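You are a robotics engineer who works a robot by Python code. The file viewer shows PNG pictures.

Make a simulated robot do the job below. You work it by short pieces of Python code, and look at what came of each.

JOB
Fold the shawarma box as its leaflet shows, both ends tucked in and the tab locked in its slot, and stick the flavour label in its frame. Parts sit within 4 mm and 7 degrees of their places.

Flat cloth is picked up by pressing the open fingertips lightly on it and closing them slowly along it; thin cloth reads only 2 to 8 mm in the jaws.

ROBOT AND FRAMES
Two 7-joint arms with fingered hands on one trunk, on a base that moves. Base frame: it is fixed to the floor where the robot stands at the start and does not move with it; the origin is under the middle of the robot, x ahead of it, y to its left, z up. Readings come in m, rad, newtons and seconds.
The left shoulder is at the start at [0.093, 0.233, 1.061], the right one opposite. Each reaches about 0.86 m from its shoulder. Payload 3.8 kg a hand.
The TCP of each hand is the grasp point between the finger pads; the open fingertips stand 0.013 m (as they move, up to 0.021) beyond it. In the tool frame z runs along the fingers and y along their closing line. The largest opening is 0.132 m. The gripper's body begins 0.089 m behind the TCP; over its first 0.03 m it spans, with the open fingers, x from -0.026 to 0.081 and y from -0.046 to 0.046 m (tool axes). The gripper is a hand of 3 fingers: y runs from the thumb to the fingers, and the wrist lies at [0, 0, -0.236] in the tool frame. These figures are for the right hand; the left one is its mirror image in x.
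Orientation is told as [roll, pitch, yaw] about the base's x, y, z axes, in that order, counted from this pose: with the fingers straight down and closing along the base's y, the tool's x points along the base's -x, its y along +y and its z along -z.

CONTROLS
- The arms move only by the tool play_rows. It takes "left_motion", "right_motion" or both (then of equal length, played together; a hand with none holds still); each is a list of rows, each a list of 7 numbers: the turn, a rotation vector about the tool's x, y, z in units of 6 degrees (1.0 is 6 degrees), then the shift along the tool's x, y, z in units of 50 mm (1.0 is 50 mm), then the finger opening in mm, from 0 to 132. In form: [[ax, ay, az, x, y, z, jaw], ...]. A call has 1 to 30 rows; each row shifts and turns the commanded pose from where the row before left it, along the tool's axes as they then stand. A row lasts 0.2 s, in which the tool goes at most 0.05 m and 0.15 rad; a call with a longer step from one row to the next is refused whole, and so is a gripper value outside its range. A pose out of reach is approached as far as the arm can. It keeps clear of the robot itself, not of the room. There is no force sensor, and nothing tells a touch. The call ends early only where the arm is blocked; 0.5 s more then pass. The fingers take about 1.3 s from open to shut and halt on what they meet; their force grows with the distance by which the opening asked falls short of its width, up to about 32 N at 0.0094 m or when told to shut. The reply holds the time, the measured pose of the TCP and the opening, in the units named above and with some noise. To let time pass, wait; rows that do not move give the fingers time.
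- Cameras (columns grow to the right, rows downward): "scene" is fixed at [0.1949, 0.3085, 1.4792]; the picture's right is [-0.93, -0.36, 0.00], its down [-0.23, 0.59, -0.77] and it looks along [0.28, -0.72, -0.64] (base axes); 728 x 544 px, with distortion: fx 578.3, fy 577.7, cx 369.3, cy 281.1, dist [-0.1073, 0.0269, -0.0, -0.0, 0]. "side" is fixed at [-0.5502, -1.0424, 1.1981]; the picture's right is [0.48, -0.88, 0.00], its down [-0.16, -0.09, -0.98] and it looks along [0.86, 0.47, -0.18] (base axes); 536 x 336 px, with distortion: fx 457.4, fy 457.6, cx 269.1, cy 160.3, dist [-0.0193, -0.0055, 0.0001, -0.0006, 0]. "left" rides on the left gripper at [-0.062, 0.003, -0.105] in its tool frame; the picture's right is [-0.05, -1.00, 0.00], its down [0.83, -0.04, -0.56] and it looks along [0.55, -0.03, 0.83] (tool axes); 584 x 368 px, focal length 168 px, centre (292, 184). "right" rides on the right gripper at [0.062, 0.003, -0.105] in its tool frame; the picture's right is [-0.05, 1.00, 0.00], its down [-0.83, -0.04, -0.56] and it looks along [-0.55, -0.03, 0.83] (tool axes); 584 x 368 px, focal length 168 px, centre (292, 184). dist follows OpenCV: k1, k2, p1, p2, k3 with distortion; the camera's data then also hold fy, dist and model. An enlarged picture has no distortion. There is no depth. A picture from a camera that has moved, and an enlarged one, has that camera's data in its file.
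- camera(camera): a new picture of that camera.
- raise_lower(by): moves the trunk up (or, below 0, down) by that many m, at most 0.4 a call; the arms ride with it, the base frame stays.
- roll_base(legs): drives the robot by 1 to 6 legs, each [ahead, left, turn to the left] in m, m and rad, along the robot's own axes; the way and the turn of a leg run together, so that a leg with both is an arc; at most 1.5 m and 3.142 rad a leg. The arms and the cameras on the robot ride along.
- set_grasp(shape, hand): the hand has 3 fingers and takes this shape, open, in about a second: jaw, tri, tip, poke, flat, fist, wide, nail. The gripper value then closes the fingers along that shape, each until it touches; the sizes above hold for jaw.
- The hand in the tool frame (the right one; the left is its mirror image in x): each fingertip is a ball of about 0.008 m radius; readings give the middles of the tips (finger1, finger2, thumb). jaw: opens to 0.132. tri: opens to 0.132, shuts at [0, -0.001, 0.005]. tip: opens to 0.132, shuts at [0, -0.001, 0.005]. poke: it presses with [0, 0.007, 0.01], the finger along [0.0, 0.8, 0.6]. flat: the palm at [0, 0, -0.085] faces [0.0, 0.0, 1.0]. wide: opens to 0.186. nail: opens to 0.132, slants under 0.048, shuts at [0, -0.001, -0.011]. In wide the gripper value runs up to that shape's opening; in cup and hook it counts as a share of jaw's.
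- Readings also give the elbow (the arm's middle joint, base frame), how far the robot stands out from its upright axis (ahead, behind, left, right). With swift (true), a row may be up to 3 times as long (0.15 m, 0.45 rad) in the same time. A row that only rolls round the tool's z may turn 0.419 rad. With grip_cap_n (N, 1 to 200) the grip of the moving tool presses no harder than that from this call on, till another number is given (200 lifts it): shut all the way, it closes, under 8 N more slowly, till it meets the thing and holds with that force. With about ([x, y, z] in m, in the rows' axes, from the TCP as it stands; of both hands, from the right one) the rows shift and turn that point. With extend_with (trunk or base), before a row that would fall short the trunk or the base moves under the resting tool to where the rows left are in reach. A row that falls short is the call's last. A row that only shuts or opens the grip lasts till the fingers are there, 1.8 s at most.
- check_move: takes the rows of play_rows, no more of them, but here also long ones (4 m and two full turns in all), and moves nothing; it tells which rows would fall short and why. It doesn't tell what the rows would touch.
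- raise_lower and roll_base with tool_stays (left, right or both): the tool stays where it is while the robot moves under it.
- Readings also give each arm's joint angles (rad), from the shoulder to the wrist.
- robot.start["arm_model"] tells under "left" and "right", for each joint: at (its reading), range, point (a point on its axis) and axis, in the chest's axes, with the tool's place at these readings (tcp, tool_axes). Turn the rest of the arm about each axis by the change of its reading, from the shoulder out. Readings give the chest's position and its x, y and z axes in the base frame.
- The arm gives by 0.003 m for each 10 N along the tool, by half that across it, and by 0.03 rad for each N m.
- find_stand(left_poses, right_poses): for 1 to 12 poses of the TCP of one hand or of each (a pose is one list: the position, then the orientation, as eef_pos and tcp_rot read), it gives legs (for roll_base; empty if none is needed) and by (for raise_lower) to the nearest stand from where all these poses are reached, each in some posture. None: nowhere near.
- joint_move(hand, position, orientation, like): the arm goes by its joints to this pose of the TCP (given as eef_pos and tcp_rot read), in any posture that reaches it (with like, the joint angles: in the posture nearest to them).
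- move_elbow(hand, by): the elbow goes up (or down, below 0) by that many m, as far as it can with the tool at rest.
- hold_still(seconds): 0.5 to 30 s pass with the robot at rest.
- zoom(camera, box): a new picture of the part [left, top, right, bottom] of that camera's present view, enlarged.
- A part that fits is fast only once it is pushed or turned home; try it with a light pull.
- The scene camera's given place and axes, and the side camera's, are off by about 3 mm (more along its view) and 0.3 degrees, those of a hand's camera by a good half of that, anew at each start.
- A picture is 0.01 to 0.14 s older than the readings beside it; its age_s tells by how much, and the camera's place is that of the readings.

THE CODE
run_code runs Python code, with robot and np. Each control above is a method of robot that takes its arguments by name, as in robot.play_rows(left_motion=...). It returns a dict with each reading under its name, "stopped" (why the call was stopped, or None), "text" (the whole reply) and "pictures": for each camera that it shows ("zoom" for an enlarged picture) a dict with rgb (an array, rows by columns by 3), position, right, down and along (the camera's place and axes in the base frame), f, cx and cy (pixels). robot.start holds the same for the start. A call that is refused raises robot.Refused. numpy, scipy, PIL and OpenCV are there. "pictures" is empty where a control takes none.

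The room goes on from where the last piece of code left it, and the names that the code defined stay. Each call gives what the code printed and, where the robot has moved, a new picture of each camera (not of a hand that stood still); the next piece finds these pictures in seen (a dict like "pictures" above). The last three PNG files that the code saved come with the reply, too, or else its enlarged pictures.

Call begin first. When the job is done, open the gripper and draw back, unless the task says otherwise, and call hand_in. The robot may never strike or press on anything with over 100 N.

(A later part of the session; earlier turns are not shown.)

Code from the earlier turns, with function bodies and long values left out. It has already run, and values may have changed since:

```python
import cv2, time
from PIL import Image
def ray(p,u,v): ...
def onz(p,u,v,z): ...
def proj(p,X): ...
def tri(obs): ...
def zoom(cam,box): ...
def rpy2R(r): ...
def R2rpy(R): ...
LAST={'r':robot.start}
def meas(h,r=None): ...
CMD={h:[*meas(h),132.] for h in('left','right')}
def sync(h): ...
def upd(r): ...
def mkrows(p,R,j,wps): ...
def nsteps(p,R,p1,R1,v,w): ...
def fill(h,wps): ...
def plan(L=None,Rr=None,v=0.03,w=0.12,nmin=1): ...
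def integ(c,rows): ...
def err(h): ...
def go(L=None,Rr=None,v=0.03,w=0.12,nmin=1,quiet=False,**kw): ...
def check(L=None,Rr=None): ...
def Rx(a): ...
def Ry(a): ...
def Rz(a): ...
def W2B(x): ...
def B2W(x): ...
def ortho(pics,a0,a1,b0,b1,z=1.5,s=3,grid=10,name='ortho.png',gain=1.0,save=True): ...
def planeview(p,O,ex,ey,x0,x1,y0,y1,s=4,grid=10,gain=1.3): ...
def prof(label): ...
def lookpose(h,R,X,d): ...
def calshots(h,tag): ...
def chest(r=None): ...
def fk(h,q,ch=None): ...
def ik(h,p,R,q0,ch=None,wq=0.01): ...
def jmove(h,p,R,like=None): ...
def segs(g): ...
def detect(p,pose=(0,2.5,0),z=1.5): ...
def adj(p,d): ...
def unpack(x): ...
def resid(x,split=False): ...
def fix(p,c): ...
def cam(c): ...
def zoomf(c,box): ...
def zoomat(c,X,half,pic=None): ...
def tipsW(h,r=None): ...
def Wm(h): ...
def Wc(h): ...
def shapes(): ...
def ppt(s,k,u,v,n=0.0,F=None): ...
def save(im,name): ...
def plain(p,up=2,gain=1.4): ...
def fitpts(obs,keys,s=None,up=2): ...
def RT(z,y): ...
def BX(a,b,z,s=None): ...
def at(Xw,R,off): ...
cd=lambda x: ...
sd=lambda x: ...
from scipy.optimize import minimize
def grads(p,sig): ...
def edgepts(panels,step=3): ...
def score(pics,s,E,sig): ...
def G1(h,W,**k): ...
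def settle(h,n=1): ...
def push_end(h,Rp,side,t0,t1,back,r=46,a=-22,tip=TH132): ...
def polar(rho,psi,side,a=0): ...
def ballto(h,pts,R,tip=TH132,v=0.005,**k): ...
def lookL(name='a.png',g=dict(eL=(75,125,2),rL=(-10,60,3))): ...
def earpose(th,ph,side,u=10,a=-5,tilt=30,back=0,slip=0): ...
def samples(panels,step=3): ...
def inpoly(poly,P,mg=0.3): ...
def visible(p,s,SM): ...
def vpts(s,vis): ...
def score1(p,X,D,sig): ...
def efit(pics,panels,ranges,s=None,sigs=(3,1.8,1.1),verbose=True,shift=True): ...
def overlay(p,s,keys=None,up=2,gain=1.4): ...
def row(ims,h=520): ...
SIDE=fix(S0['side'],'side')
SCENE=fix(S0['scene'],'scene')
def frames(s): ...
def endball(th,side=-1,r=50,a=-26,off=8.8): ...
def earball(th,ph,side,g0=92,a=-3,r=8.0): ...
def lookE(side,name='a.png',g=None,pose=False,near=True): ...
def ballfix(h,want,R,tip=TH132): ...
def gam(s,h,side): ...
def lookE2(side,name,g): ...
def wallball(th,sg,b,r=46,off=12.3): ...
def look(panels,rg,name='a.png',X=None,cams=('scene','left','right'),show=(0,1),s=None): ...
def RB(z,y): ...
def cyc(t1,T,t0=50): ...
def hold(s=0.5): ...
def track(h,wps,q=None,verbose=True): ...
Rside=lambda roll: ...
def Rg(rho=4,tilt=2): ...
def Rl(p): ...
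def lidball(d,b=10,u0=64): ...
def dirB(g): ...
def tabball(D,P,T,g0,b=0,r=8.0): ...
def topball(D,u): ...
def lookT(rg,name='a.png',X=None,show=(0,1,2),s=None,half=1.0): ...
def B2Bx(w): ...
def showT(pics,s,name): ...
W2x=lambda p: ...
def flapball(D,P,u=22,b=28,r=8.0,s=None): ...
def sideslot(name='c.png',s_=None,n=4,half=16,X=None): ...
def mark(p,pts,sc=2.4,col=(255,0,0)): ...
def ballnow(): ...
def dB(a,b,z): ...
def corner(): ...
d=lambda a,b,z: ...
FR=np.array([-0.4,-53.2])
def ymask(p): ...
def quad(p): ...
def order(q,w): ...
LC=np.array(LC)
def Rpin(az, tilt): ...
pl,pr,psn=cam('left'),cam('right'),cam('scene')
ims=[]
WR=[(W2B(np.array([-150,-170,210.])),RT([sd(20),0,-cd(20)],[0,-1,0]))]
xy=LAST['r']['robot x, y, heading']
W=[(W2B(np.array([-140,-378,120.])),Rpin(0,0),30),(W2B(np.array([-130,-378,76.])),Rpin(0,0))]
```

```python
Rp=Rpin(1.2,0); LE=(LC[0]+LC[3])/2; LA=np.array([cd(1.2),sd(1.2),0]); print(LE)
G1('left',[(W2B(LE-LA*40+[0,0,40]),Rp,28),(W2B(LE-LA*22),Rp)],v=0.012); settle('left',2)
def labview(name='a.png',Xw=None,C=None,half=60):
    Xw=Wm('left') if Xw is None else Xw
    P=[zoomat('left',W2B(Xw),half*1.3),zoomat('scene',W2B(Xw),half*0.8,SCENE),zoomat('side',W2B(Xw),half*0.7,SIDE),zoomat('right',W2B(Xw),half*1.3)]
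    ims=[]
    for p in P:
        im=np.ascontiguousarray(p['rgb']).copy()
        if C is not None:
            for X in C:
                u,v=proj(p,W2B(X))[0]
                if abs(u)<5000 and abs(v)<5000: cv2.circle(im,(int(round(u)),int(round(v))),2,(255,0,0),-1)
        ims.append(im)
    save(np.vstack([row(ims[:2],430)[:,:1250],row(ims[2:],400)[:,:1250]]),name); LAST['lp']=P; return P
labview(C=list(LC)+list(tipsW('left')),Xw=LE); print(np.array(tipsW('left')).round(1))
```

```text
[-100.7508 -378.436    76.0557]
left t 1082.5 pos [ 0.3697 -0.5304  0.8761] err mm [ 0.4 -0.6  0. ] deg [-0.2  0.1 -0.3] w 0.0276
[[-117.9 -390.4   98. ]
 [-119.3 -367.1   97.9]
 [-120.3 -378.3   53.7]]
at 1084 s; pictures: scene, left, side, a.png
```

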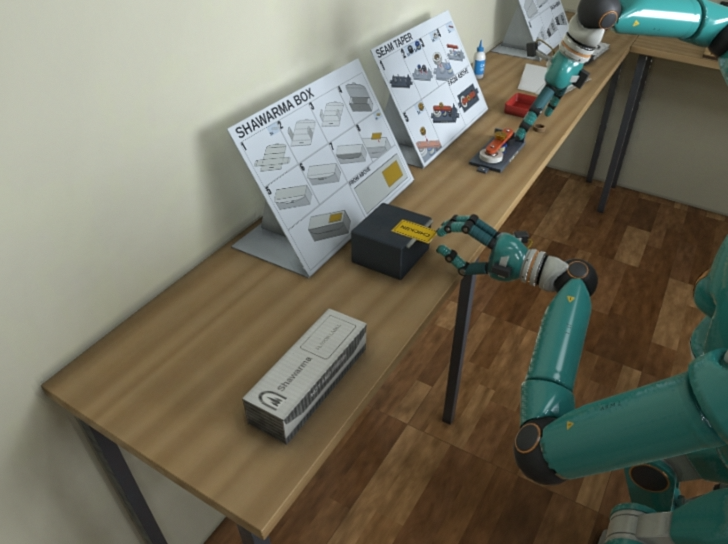

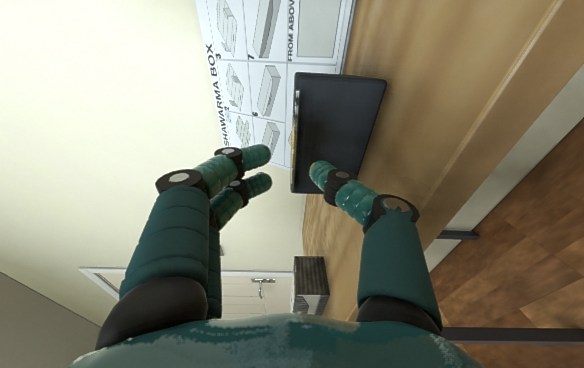

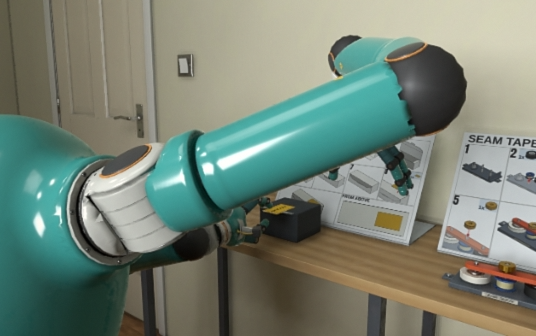

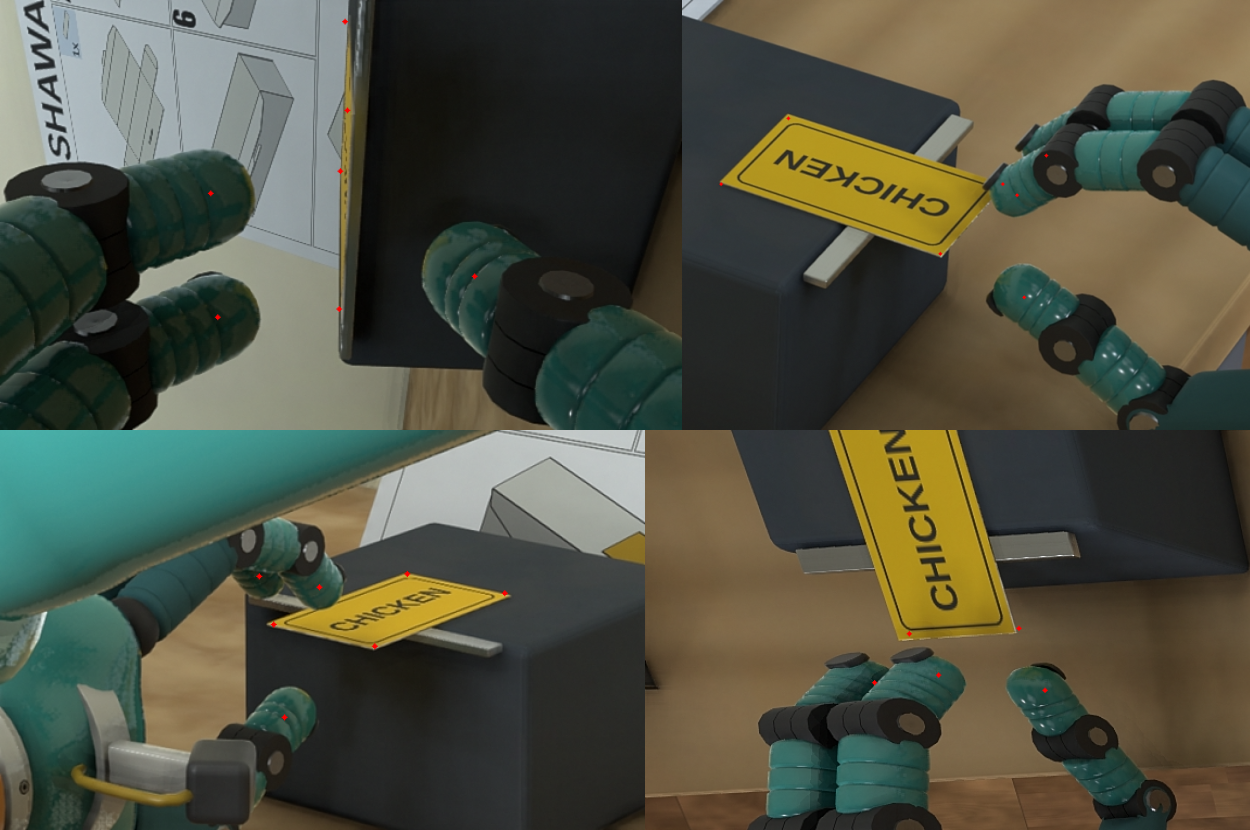

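```python
Pp=LE+LA*4.7; Pp[2]=75.6
G1('left',[(W2B(Pp),Rp)],v=0.004); settle('left',2)
G1('left',[(None,None,8)],nmin=6,grip_cap_n=5); hold(1)
print(np.array(tipsW('left')).round(1))
labview(name='b.png',C=list(LC),Xw=LE,half=45)
G1('left',[(None,None,0)],nmin=4,grip_cap_n=5); hold(1.5)
print(LAST['r']['left_gripper_width'],np.array(tipsW('left')).round(1))
labview(C=list(LC),Xw=LE,half=45)
```

```text
left t 1086.0 pos [ 0.394  -0.5335  0.8766] err mm [-1.7  0.4  1. ] deg [0.3 0.2 0.1] w 0.0276
left t 1091.1 pos [ 0.3958 -0.5325  0.8728] err mm [ 0.1  1.4 -2.8] deg [ 0.  -0.2  0.1] w 0.0079
[[ -90.9 -389.1   84.2]
 [ -89.7 -366.    84.2]
 [ -92.2 -376.5   59.5]]
left t 1093.6 pos [ 0.3958 -0.5325  0.8729] err mm [ 0.1  1.4 -2.7] deg [ 0.1 -0.2  0.1] w 0.0
0.0 [[ -91.7 -388.7   80.3]
 [ -92.  -364.6   80.1]
 [ -92.8 -376.4   66. ]]
at 1095 s; pictures: scene, left, side, b.png, a.png
```

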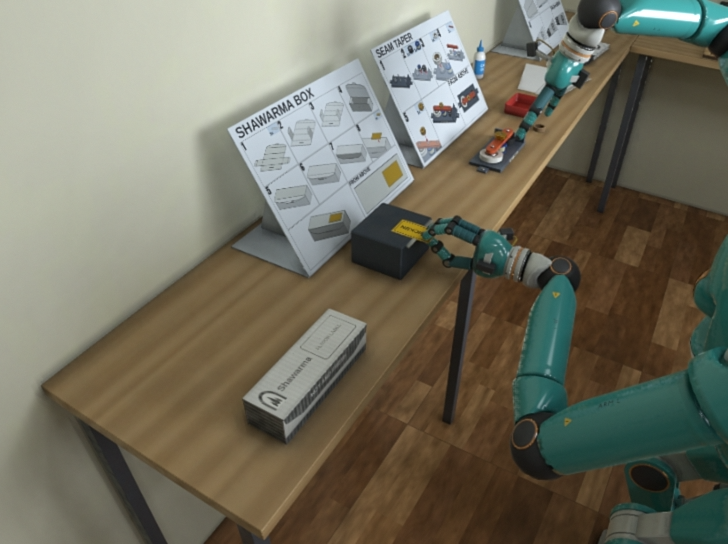

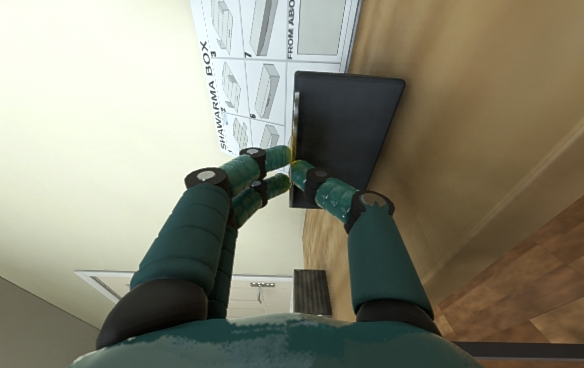

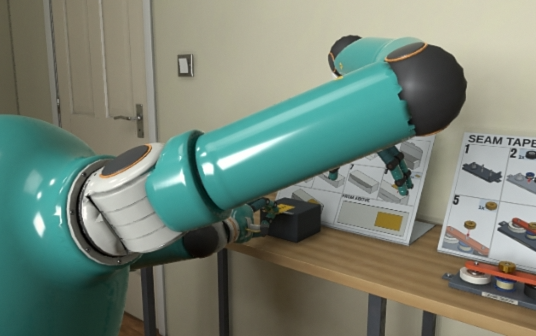

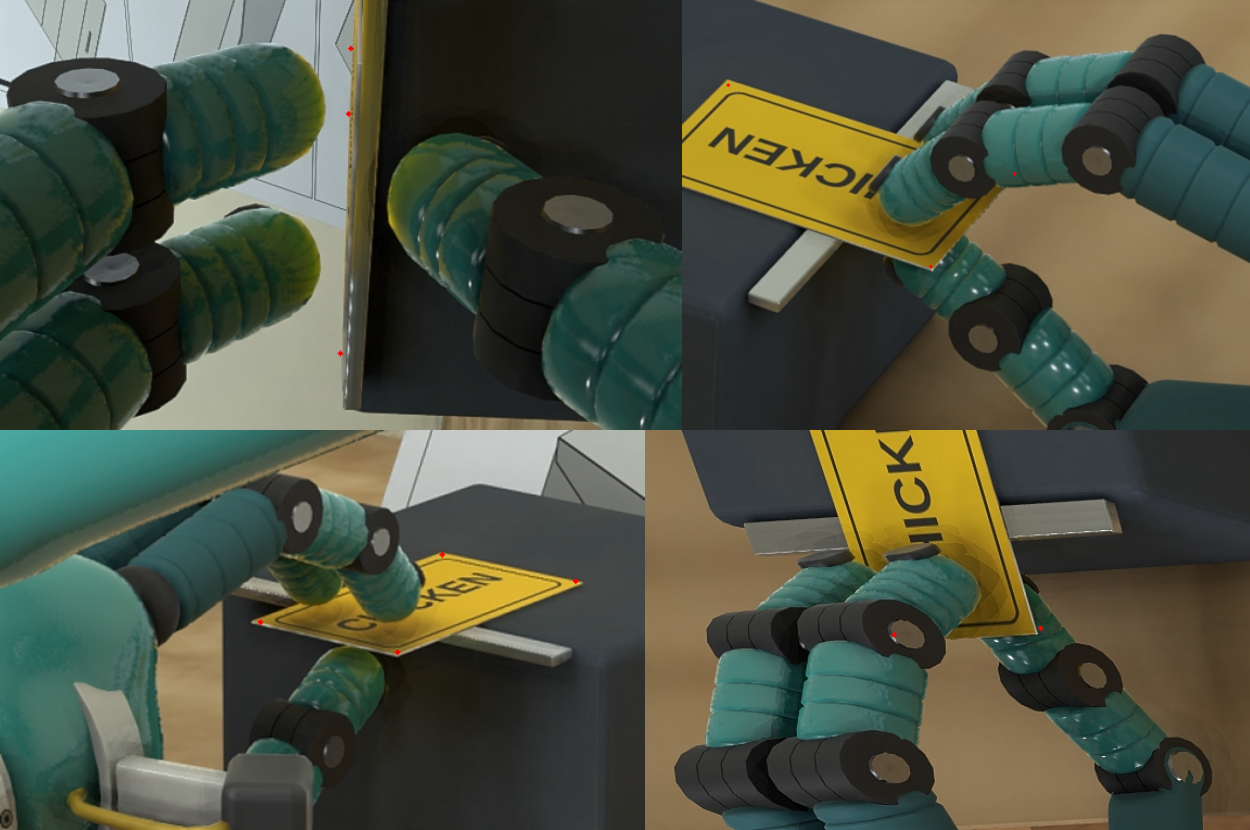

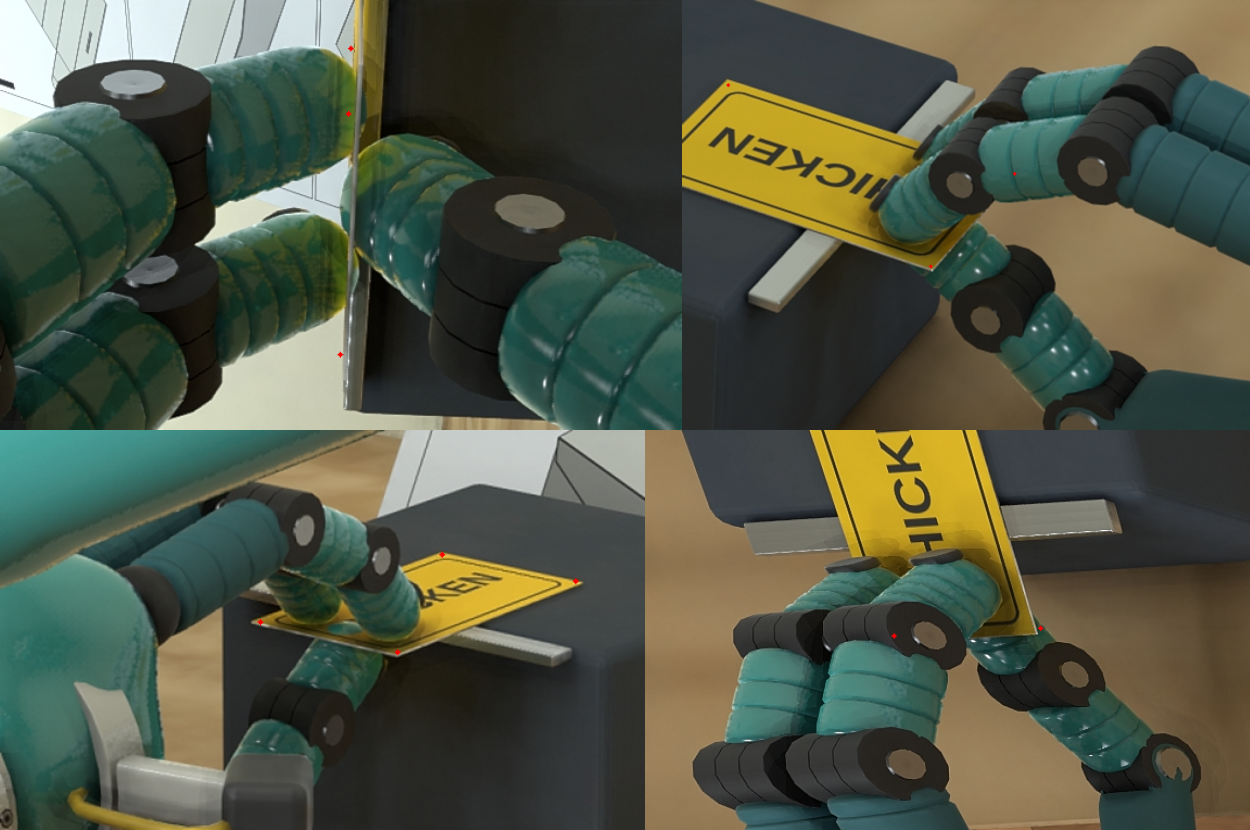

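```python
G1('left',[(W2B(Pp-LA*8+[0,0,1.0]),Rp)],v=0.0015); hold(0.5)
print(LAST['r']['left_gripper_width'],np.array(tipsW('left')).round(1))
labview(C=list(LC),Xw=LE,half=50)
```

```text
left t 1096.7 pos [ 0.3877 -0.5327  0.877 ] err mm [-0.1 -0.   0.4] deg [ 0.1 -0.2  0.1] w 0.0
0.0 [[ -99.8 -390.4   84.3]
 [-100.1 -366.3   84.1]
 [-100.9 -378.1   70. ]]
at 1097 s; pictures: scene, left, side, a.png
```

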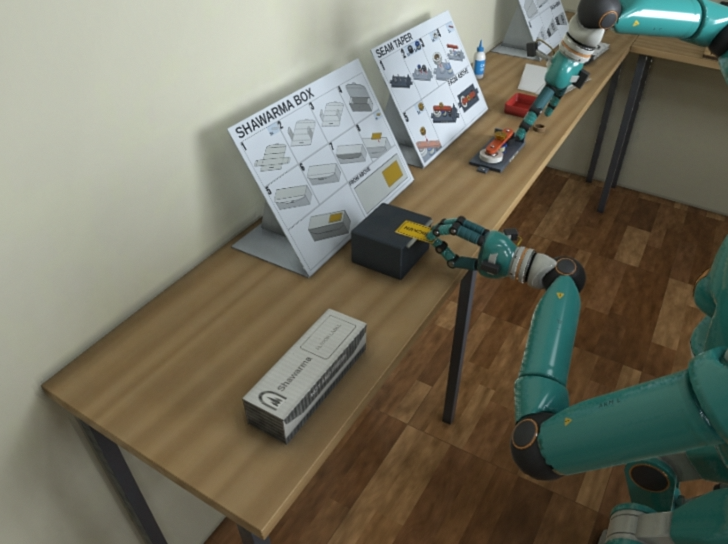

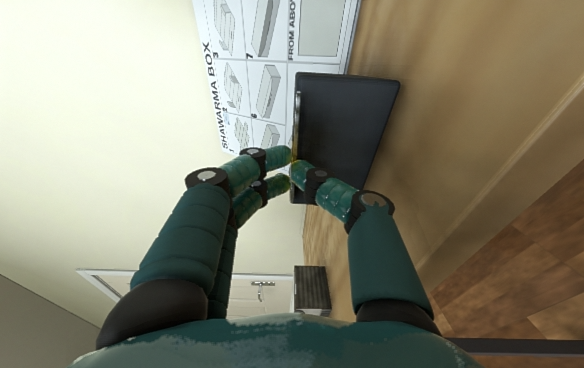

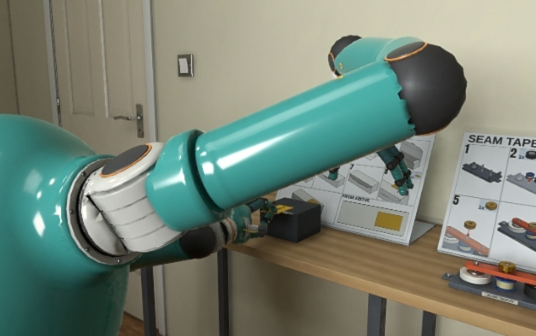

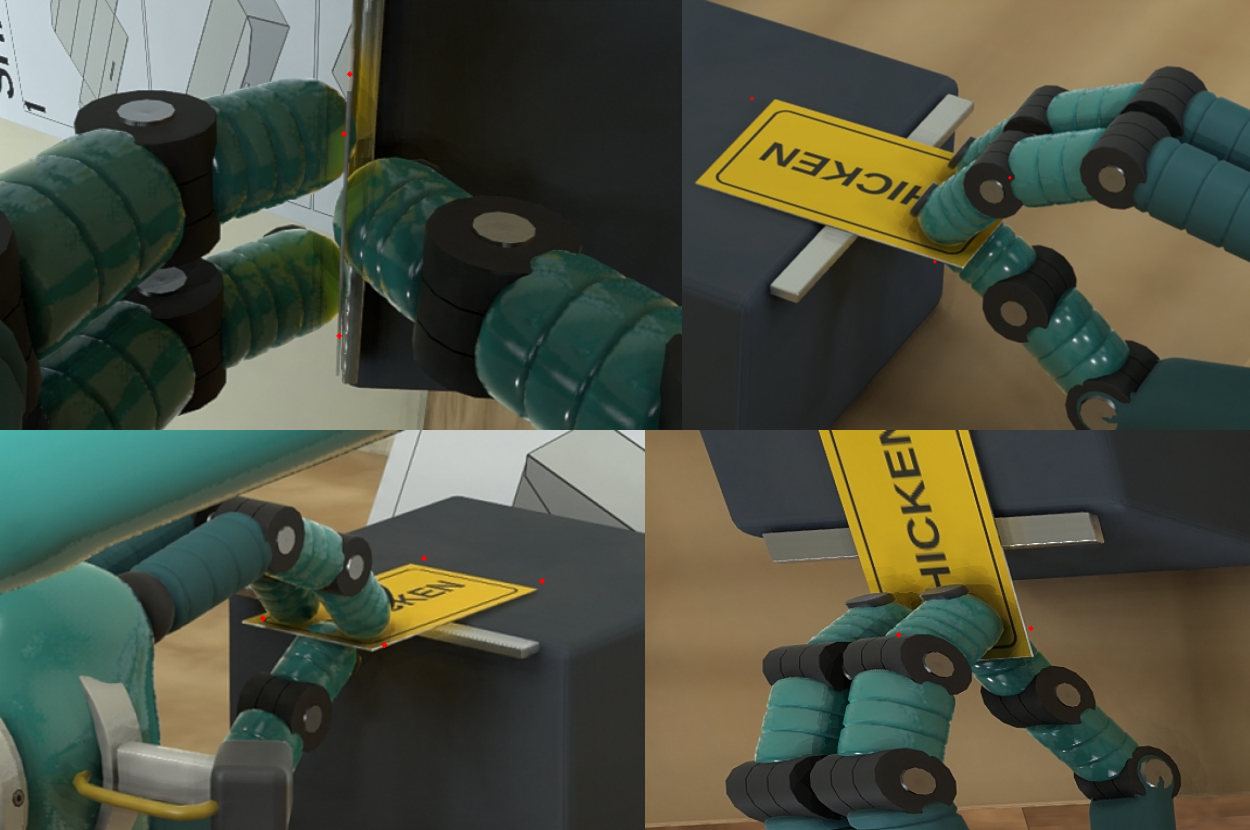

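```python
W=[(W2B(Pp-LA*30+[0,0,5]),Rp),(W2B(Pp-LA*54+[0,0,14]),Rp)]
G1('left',W,v=0.003)
G1('left',[(W2B(Pp-LA*54+[0,0,50]),Rp)],v=0.008); hold(1)
print(LAST['r']['left_gripper_width'],np.array(tipsW('left')).round(1),LAST['r']['left_joint angles'])
labview(Xw=Wm('left')+LA*30,half=60)
```

```text
left t 1101.0 pos [ 0.342  -0.5259  0.8895] err mm [-0.3 -0.3 -0.1] deg [ 0.1 -0.2  0.1] w 0.0
left t 1102.5 pos [ 0.3411 -0.5243  0.9251] err mm [-1.2  1.3 -0.5] deg [ 0.  -0.2  0.1] w 0.0
0.0 [[-147.2 -390.2  132.5]
 [-147.5 -366.1  132.3]
 [-148.3 -377.9  118.2]] [1.175, 0.349, -0.916, 2.096, -0.759, -1.583, 1.065]
at 1103 s; pictures: scene, left, side, a.png
```

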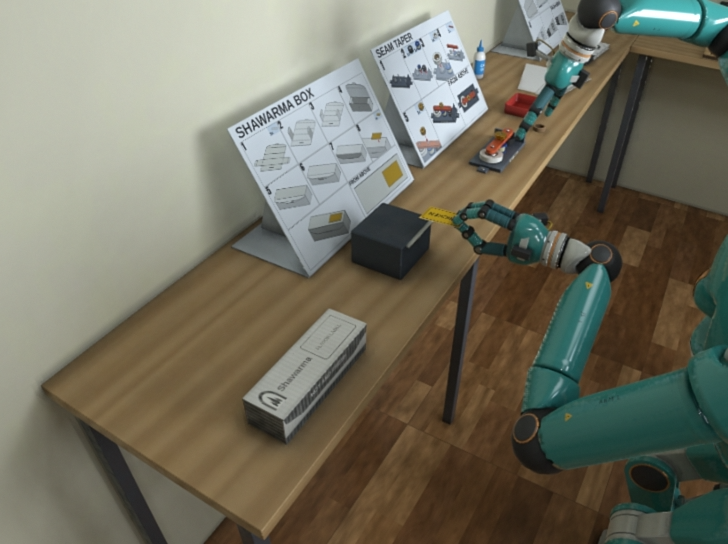

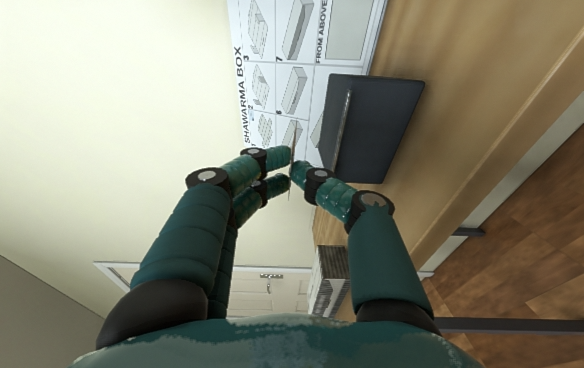

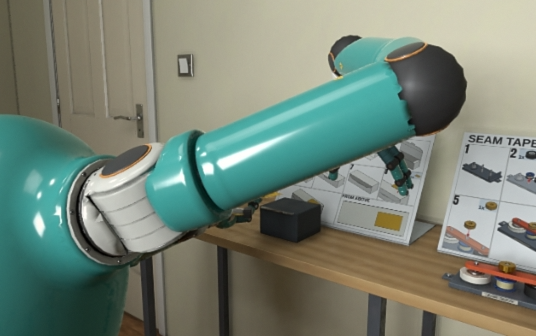

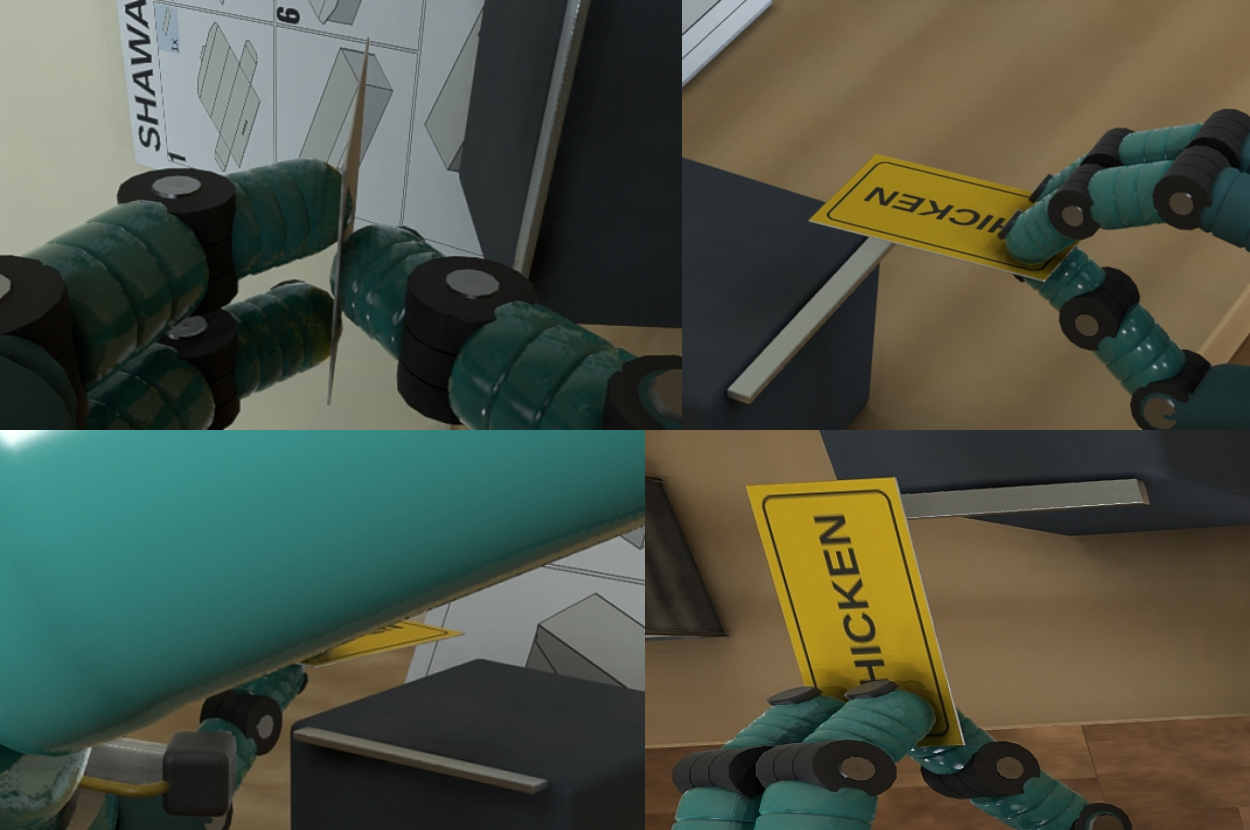

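```python
G1('left',[(W2B(Pp-LA*54+[0,0,100]),Rp)],v=0.012,quiet=True)
r=upd(robot.roll_base(legs=[[0.04,0.22,0]])); hold(); sync('left'); sync('right')
xy=LAST['r']['robot x, y, heading']; print(xy,B2W(np.array([xy[0],xy[1],0.8])),Wm('left'),Wm('right'))
W=[(W2B(np.array([-100,-110,180.])),Rpin(-20,20)),(W2B(np.array([-85,-70,175.])),Rpin(-55,34)),(W2B(np.array([-70,-45,160.])),Rpin(-90,36))]
track('left',W+[(W2B(np.array([-70,-55,84.])),Rpin(-90,36))]); check(L=W)
```

```text
[-0.1347, -0.2172, -0.179] [-673.3997 -158.5433    0.    ] [-108.9278 -160.2497  175.    ] [-131.9485 -450.6591  209.6   ]
[ 1.24  0.57 -0.4   2.33  0.23 -1.59  0.68] 0.0 elbow [-342.  173.   47.] wrist [-309.  -34.  261.]
[ 1.25  0.76 -0.07  1.97  1.21 -1.46 -0.03] 0.0 elbow [-343.  232.   88.] wrist [-197.   90.  307.]
[ 1.44  0.72 -0.05  1.37  1.63 -1.75 -0.84] 0.0 elbow [-307.  205.  127.] wrist [-70. 146. 299.]
[ 1.31  0.67 -0.08  1.38  1.57 -1.66 -0.94] 0.0 elbow [-327.  203.   86.] wrist [-70. 136. 223.]
every row is in reach
left fingertips at the last pose, as now bent (base frame): [[0.465, -0.217, 0.963], [0.489, -0.221, 0.963], [0.479, -0.209, 0.953]]
at 1108 s; pictures: scene, right, left, side
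```

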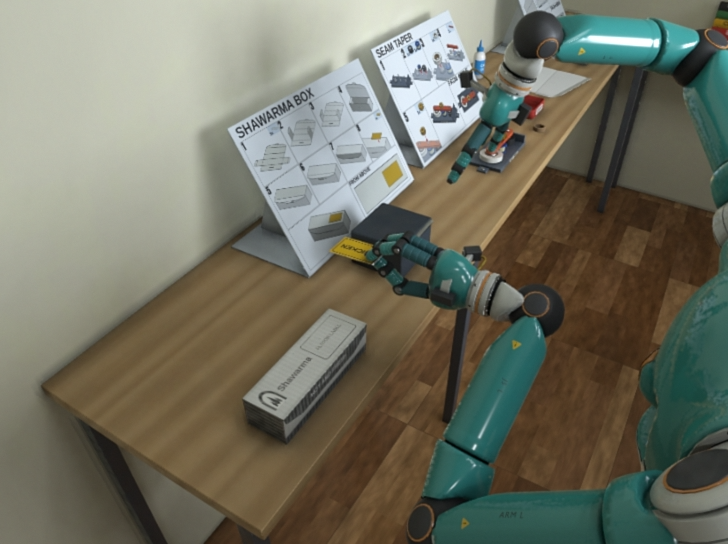

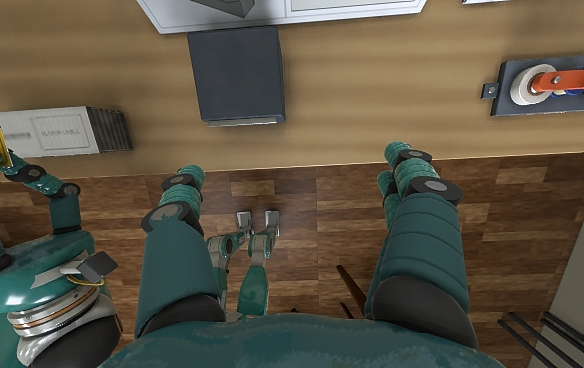

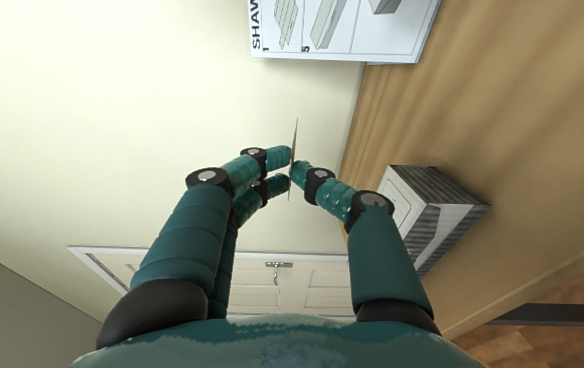

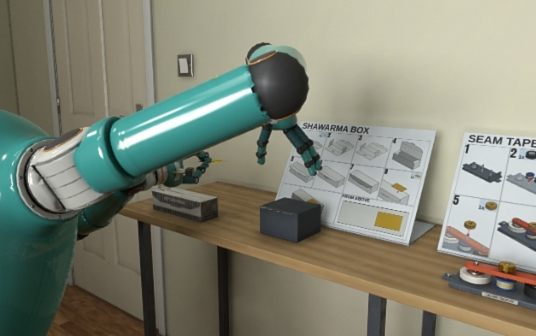

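```python
G1('left',W,v=0.012,w=0.07); print(LAST['r']['left_joint angles'],B2W(np.array(LAST['r']['left_elbow'])))
WR=[(W2B(np.array([-115,-250,150.])),RT([sd(20),0,-cd(20)],[0,-1,0]))]
track('right',WR); G1('right',WR,v=0.02)
hold(1)
P=labview(Xw=Wm('left')+np.array([0,-25,-35]),half=75)
```

```text
left t 1113.9 pos [ 0.4798 -0.2113  0.9593] err mm [ 0.6 -1.1 -0.7] deg [-0.1  0.1  0.2] w 0.0
[1.445, 0.78, -0.127, 1.374, 1.693, -1.682, -0.834] [-313.855   217.6056  137.2   ]
[ 2.47  1.04 -1.66  1.83 -1.48  1.32 -0.27] 0.0 elbow [-320. -521.  402.] wrist [-196. -250.  372.]
right t 1116.6 pos [ 0.4014 -0.4039  0.9514] err mm [2.1 0.3 1.4] deg [ 0.2  0.1 -0.1] w 0.1318
at 1118 s; pictures: scene, right, left, side, a.png
```

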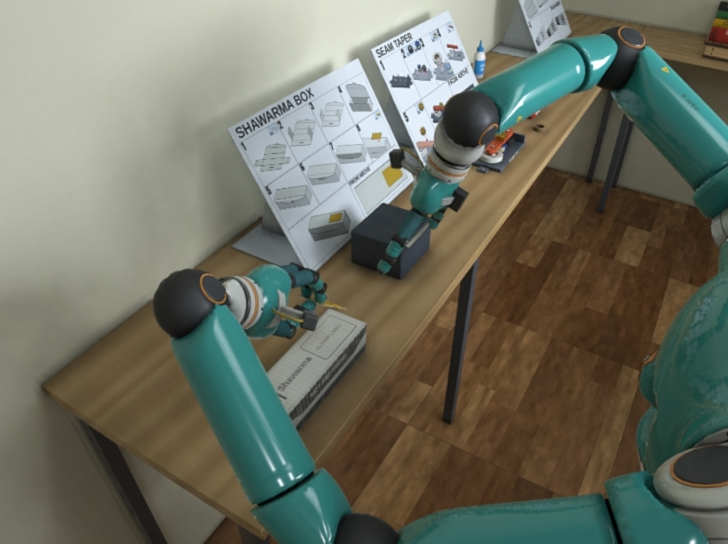

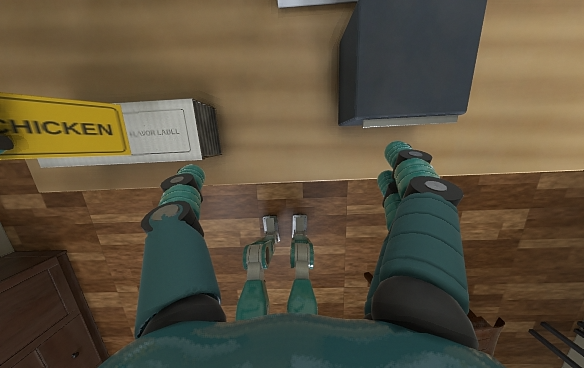

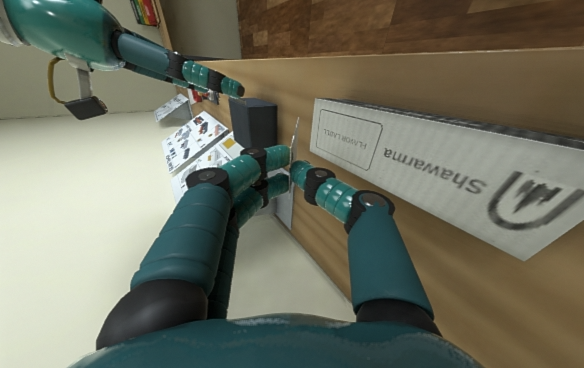

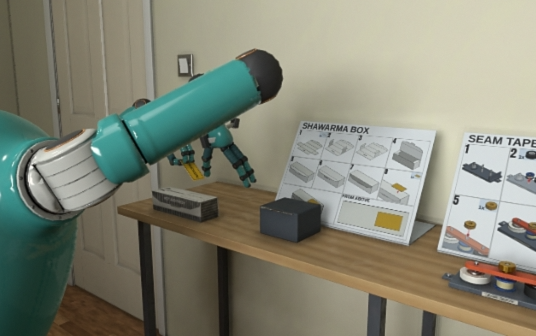

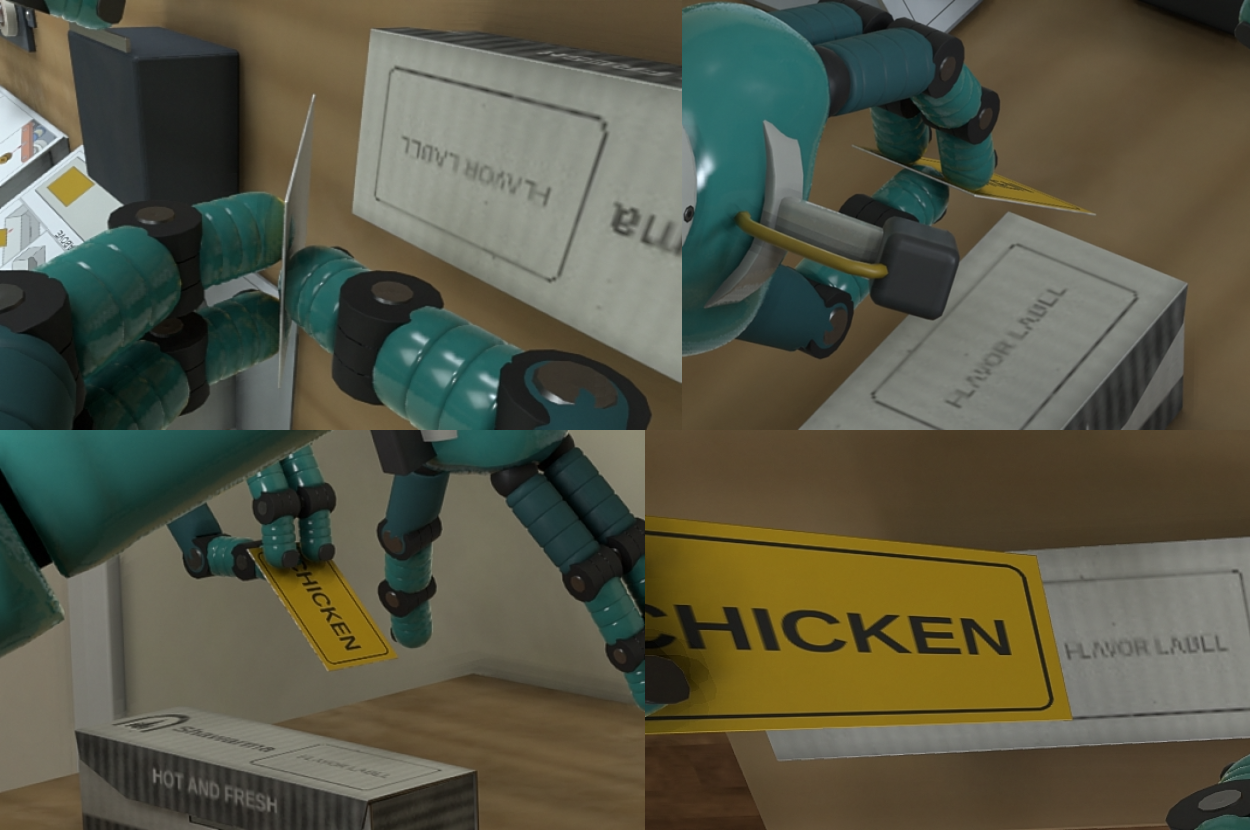

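```python
from scipy.ndimage import map_coordinates, gaussian_filter
LL,LW=74.6,42.2
def labpts(x):
    # x: far-edge middle a,b,z ; yaw (0: text runs to -b), slope (near end up), roll
    M=Rz(x[3]); u=np.array([0,cd(x[4]),sd(x[4])]); n0=np.array([0,-sd(x[4]),cd(x[4])]); v=np.array([1.,0,0])*cd(x[5])+n0*sd(x[5])
    u,v=M@u,M@v; o=np.array(x[:3],float)
    return np.array([o-v*LW/2,o+v*LW/2,o+v*LW/2+u*LL,o-v*LW/2+u*LL])
def yel(p):
    a=p['rgb'].astype(float); r,g,b=a[...,0],a[...,1],a[...,2]
    return np.clip(((np.minimum(r,g*1.25)-b)/(r+g+b+30)-0.22)/0.12,0,1)
def labfit(pics,x0,free=(0,1,2,3,4,5),sigs=(8,3,1.3),verbose=True):
    x=np.array(x0,float); Y=[yel(p) for p in pics]; t=np.linspace(.04,.96,24)[:,None]; free=list(free)
    for sg in sigs:
        Ys=[gaussian_filter(y,sg*0.7) for y in Y]
        def f(z):
            xx=x.copy(); xx[free]=z; C=labpts(xx); tot=0
            for p,y in zip(pics,Ys):
                q=proj(p,W2B(C-p.get('dW',0))); c=q.mean(0)
                for i in range(4):
                    a,b=q[i],q[(i+1)%4]; d=(b-a)/(np.linalg.norm(b-a)+1e-9); n=np.array([-d[1],d[0]]); n*=np.sign(n@(c-a))
                    S=a+(b-a)*t
                    tot+=(map_coordinates(y,(S+n*sg*.6).T[::-1],order=1,mode='nearest')-map_coordinates(y,(S-n*sg*.6).T[::-1],order=1,mode='nearest')).sum()
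            return -tot
        z=x[free]; so=minimize(f,z,method='Nelder-Mead',options=dict(initial_simplex=np.vstack([z,z+np.eye(len(z))*0.25*sg]),xatol=0.03,fatol=0.01,maxfev=1500,adaptive=True)); x[free]=so.x
    if verbose: print('label',x.round(1),'score',round(-so.fun,1))
    return x
def framepts(): return np.array([BX(FR[0]+i*LW/2,FR[1]+j*LL/2,59.9) for i,j in((-1,-1),(1,-1),(1,1),(-1,1))])
def showlab(P,x,name='a.png'):
    ims=[]
    for p in P:
        im=np.ascontiguousarray(p['rgb']).copy()
        for C,col in ((labpts(x),(255,0,0)),(framepts(),(0,90,255))):
            for X in C:
                u,v=proj(p,W2B(X-p.get('dW',0)))[0]
                if abs(u)<5000 and abs(v)<5000: cv2.circle(im,(int(round(u)),int(round(v))),2,col,-1)
        ims.append(im)
    save(np.vstack([row(ims[:2],430)[:,:1250],row(ims[2:],400)[:,:1250]]),name)
pin=np.mean([np.mean(tipsW('left')[:2],0),tipsW('left')[2]],0); print(pin)
x0=[pin[0],pin[1]-66*cd(41),pin[2]-66*sd(41),0,41,0]
xl=labfit(P[1:],x0); print(labpts(xl).round(1)); showlab(P,xl)
print(framepts().round(1))
```

```text
[-69.435  -48.8205 156.4312]
label [-72.8 -99.7 113.5  -2.6  42.   -2.6] score 66.9
[[ -93.9  -99.4  114.2]
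 [ -51.7 -100.   112.8]
 [ -49.2  -44.6  162.8]
 [ -91.4  -44.   164.2]]
[[ -90.8 -119.7   59.9]
 [ -48.6 -119.6   59.9]
 [ -48.8  -45.    59.9]
 [ -91.   -45.1   59.9]]
at 1118 s; pictures: a.png
```

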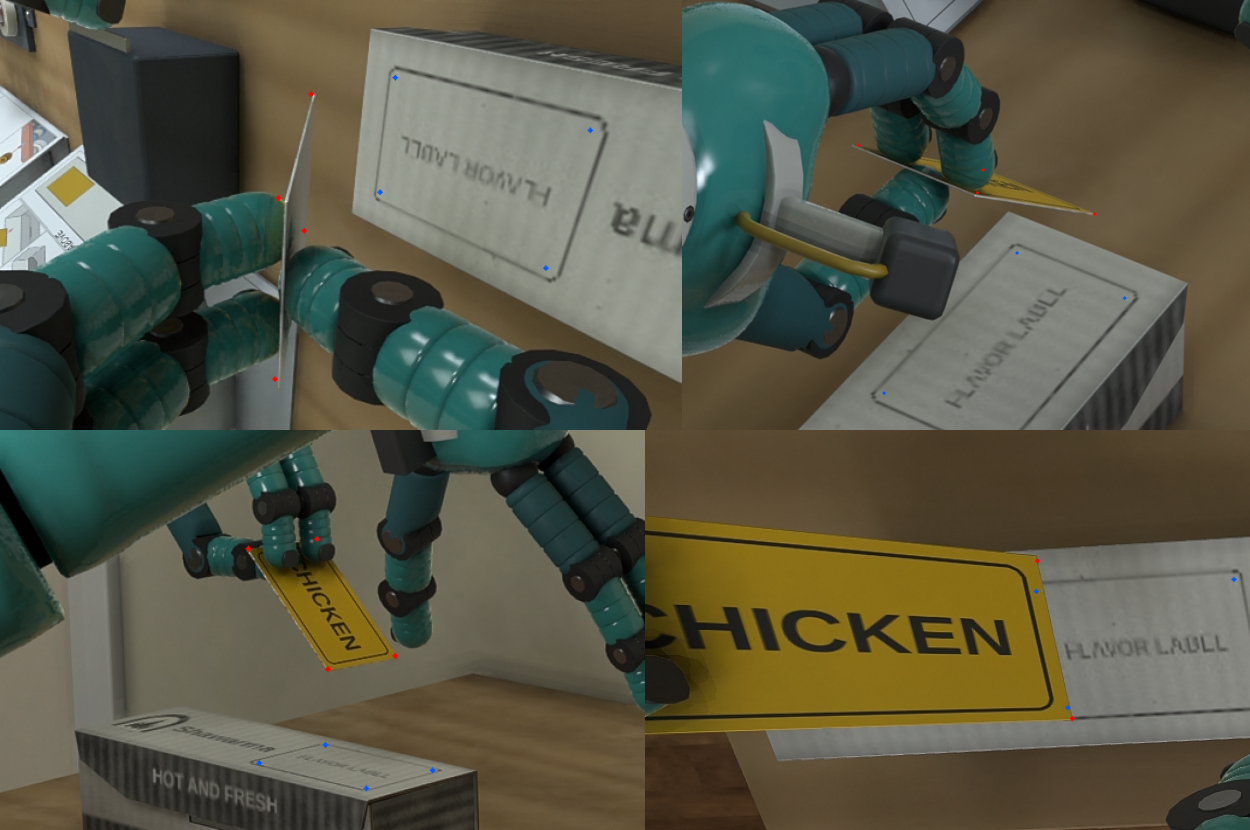

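```python
TG=framepts()[:2].mean(0); print(TG)
def lmove(dw,dyaw=0,about=None,v=0.005,R=None,**k):
    p=Wc('left'); R0_=CMD['left'][1]
    Rw=RT([0,0,1],[0,1,0])   # W axes in the base frame
    M=Rw@Rz(dyaw)@Rw.T; c=p if about is None else np.array(about)
    p1=c+Rz(dyaw)@(p-c)+np.array(dw,float)
    G1('left',[(W2B(p1),M@R0_ if R is None else R)],v=v,quiet=True,**k)
hold(); sync('left'); CMD['left'][2]=0
lmove(TG+[0,0,12]-xl[:3],1.5,xl[:3])
Rr_=RT([sd(20),0,-cd(20)],[0,-1,0])
G1('right',[(W2B(np.array([-112,-212,112.])),Rr_)],v=0.012,quiet=True); hold(1)
Xc=BX(0,-58,75)
P=labview(Xw=Xc,half=55)
save(row([(yel(p)*255).astype(np.uint8) for p in P[1:]],280),'c.png')
xl=labfit(P[1:],[*(TG+[0,0,12]),-1,42,-1]); print(labpts(xl).round(1)); showlab(P,xl)
```

```text
[ -69.7153 -119.6881   59.9   ]
label [ -68.9 -118.4   72.6   -1.3   41.8   -2.5] score 51.4
[[ -89.9 -118.6   73.3]
 [ -47.8 -118.3   71.9]
 [ -46.5  -62.7  121.7]
 [ -88.7  -63.   123. ]]
at 1123 s; pictures: scene, right, left, side, c.png, a.png
```

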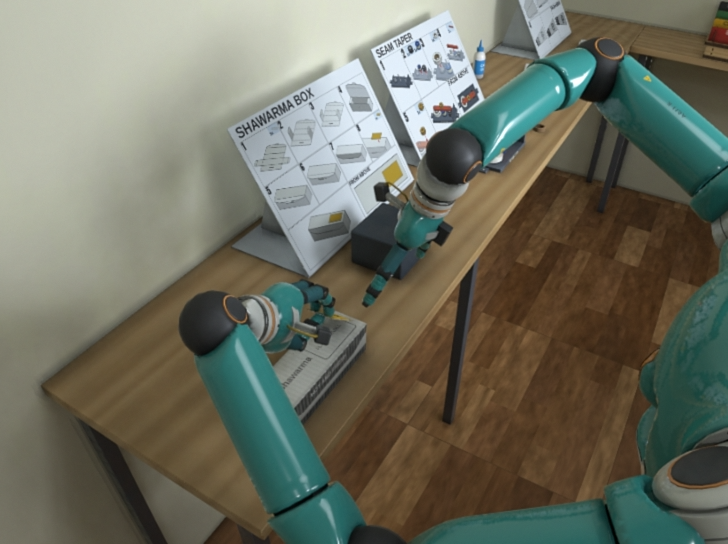

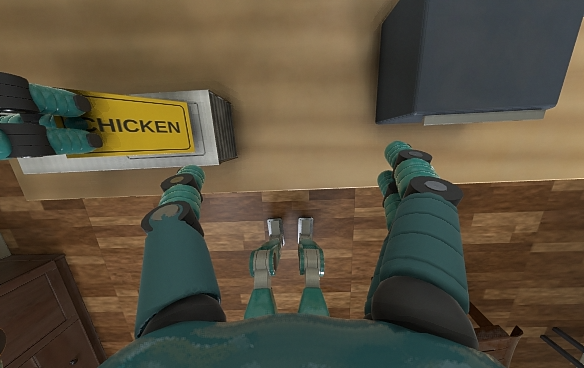

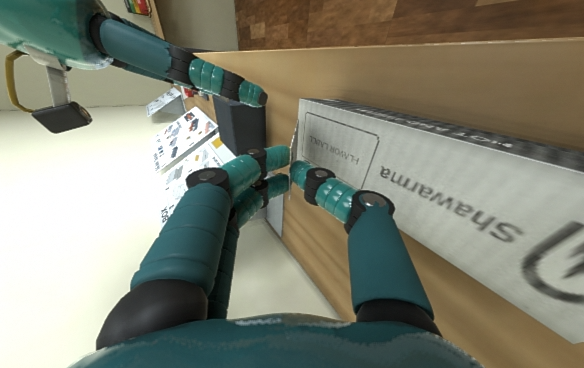

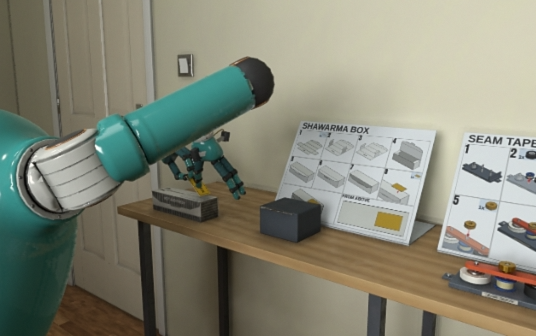

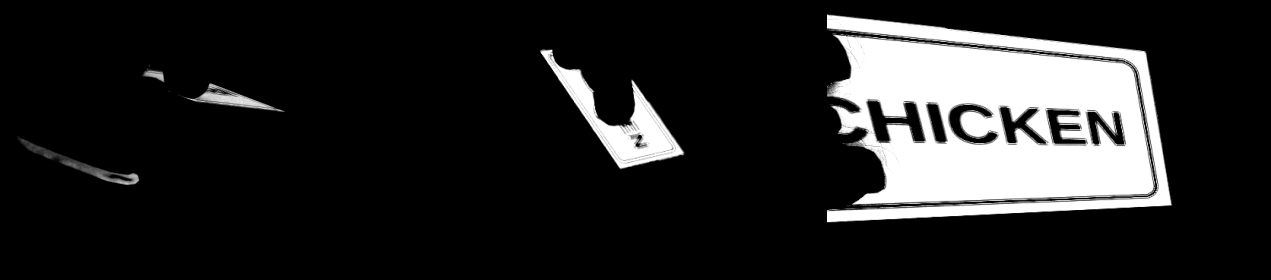

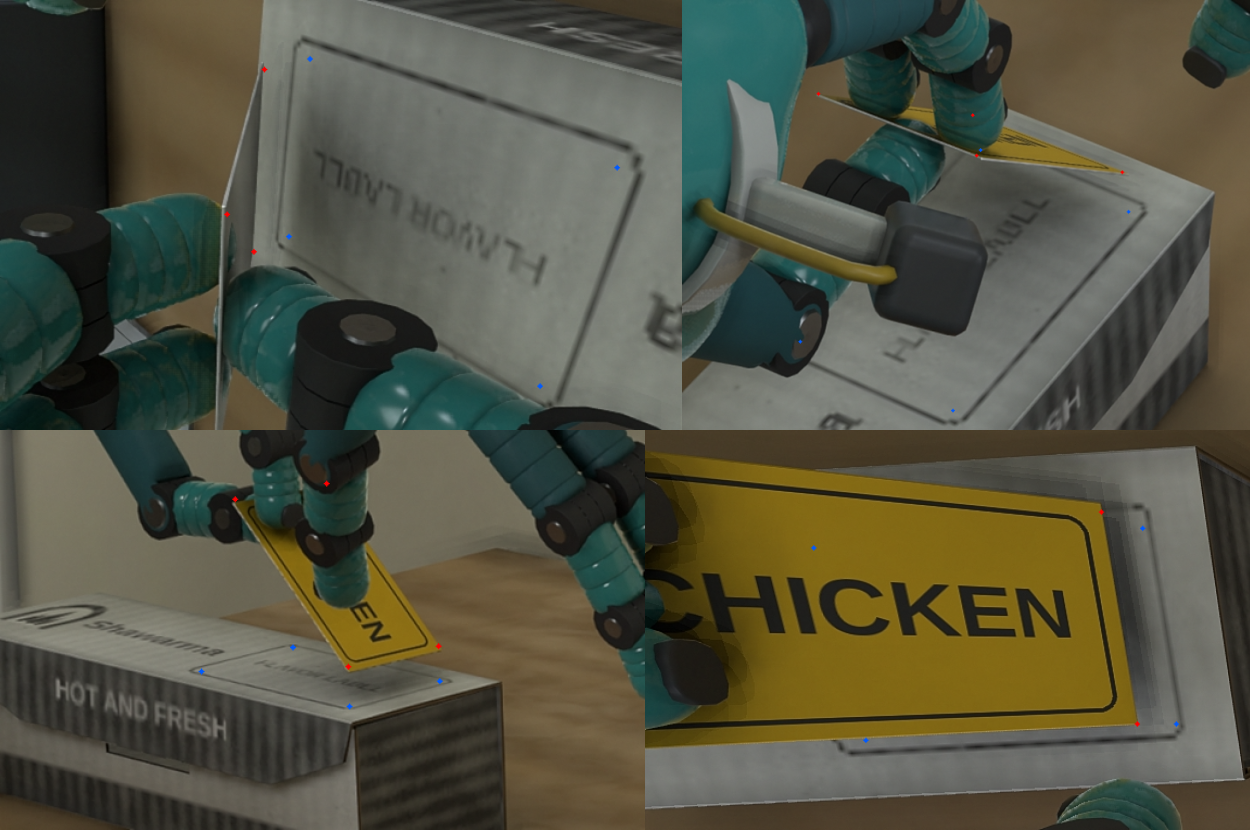

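```python
lmove([-0.5,0,-10],v=0.002); hold(1)
def topview(name='b.png',P=None,z=59.9,idx=(3,0)):
    P=P or LAST['lp']; ims=[]
    for i in idx:
        ortho([P[i]],-108,-32,-140,-30,z=z,s=5.7,name='t.png',gain=1.4); ims.append(np.array(Image.open('t.png')))
    save(np.hstack(ims),name)
P=labview(Xw=BX(0,-62,68),half=55)
xl=labfit(P[1:],xl+[-.5,0,-10,0,0,0]); print(labpts(xl).round(1)); topview(); showlab(P,xl)
```

```text
label [ -69.1 -119.1   63.    -0.9   41.1   -2.7] score 50.9
[[ -90.2 -119.4   63.7]
 [ -48.  -118.8   62.2]
 [ -47.1  -62.6  111.3]
 [ -89.3  -63.2  112.8]]
at 1125 s; pictures: scene, left, side, t.png, b.png, a.png
```

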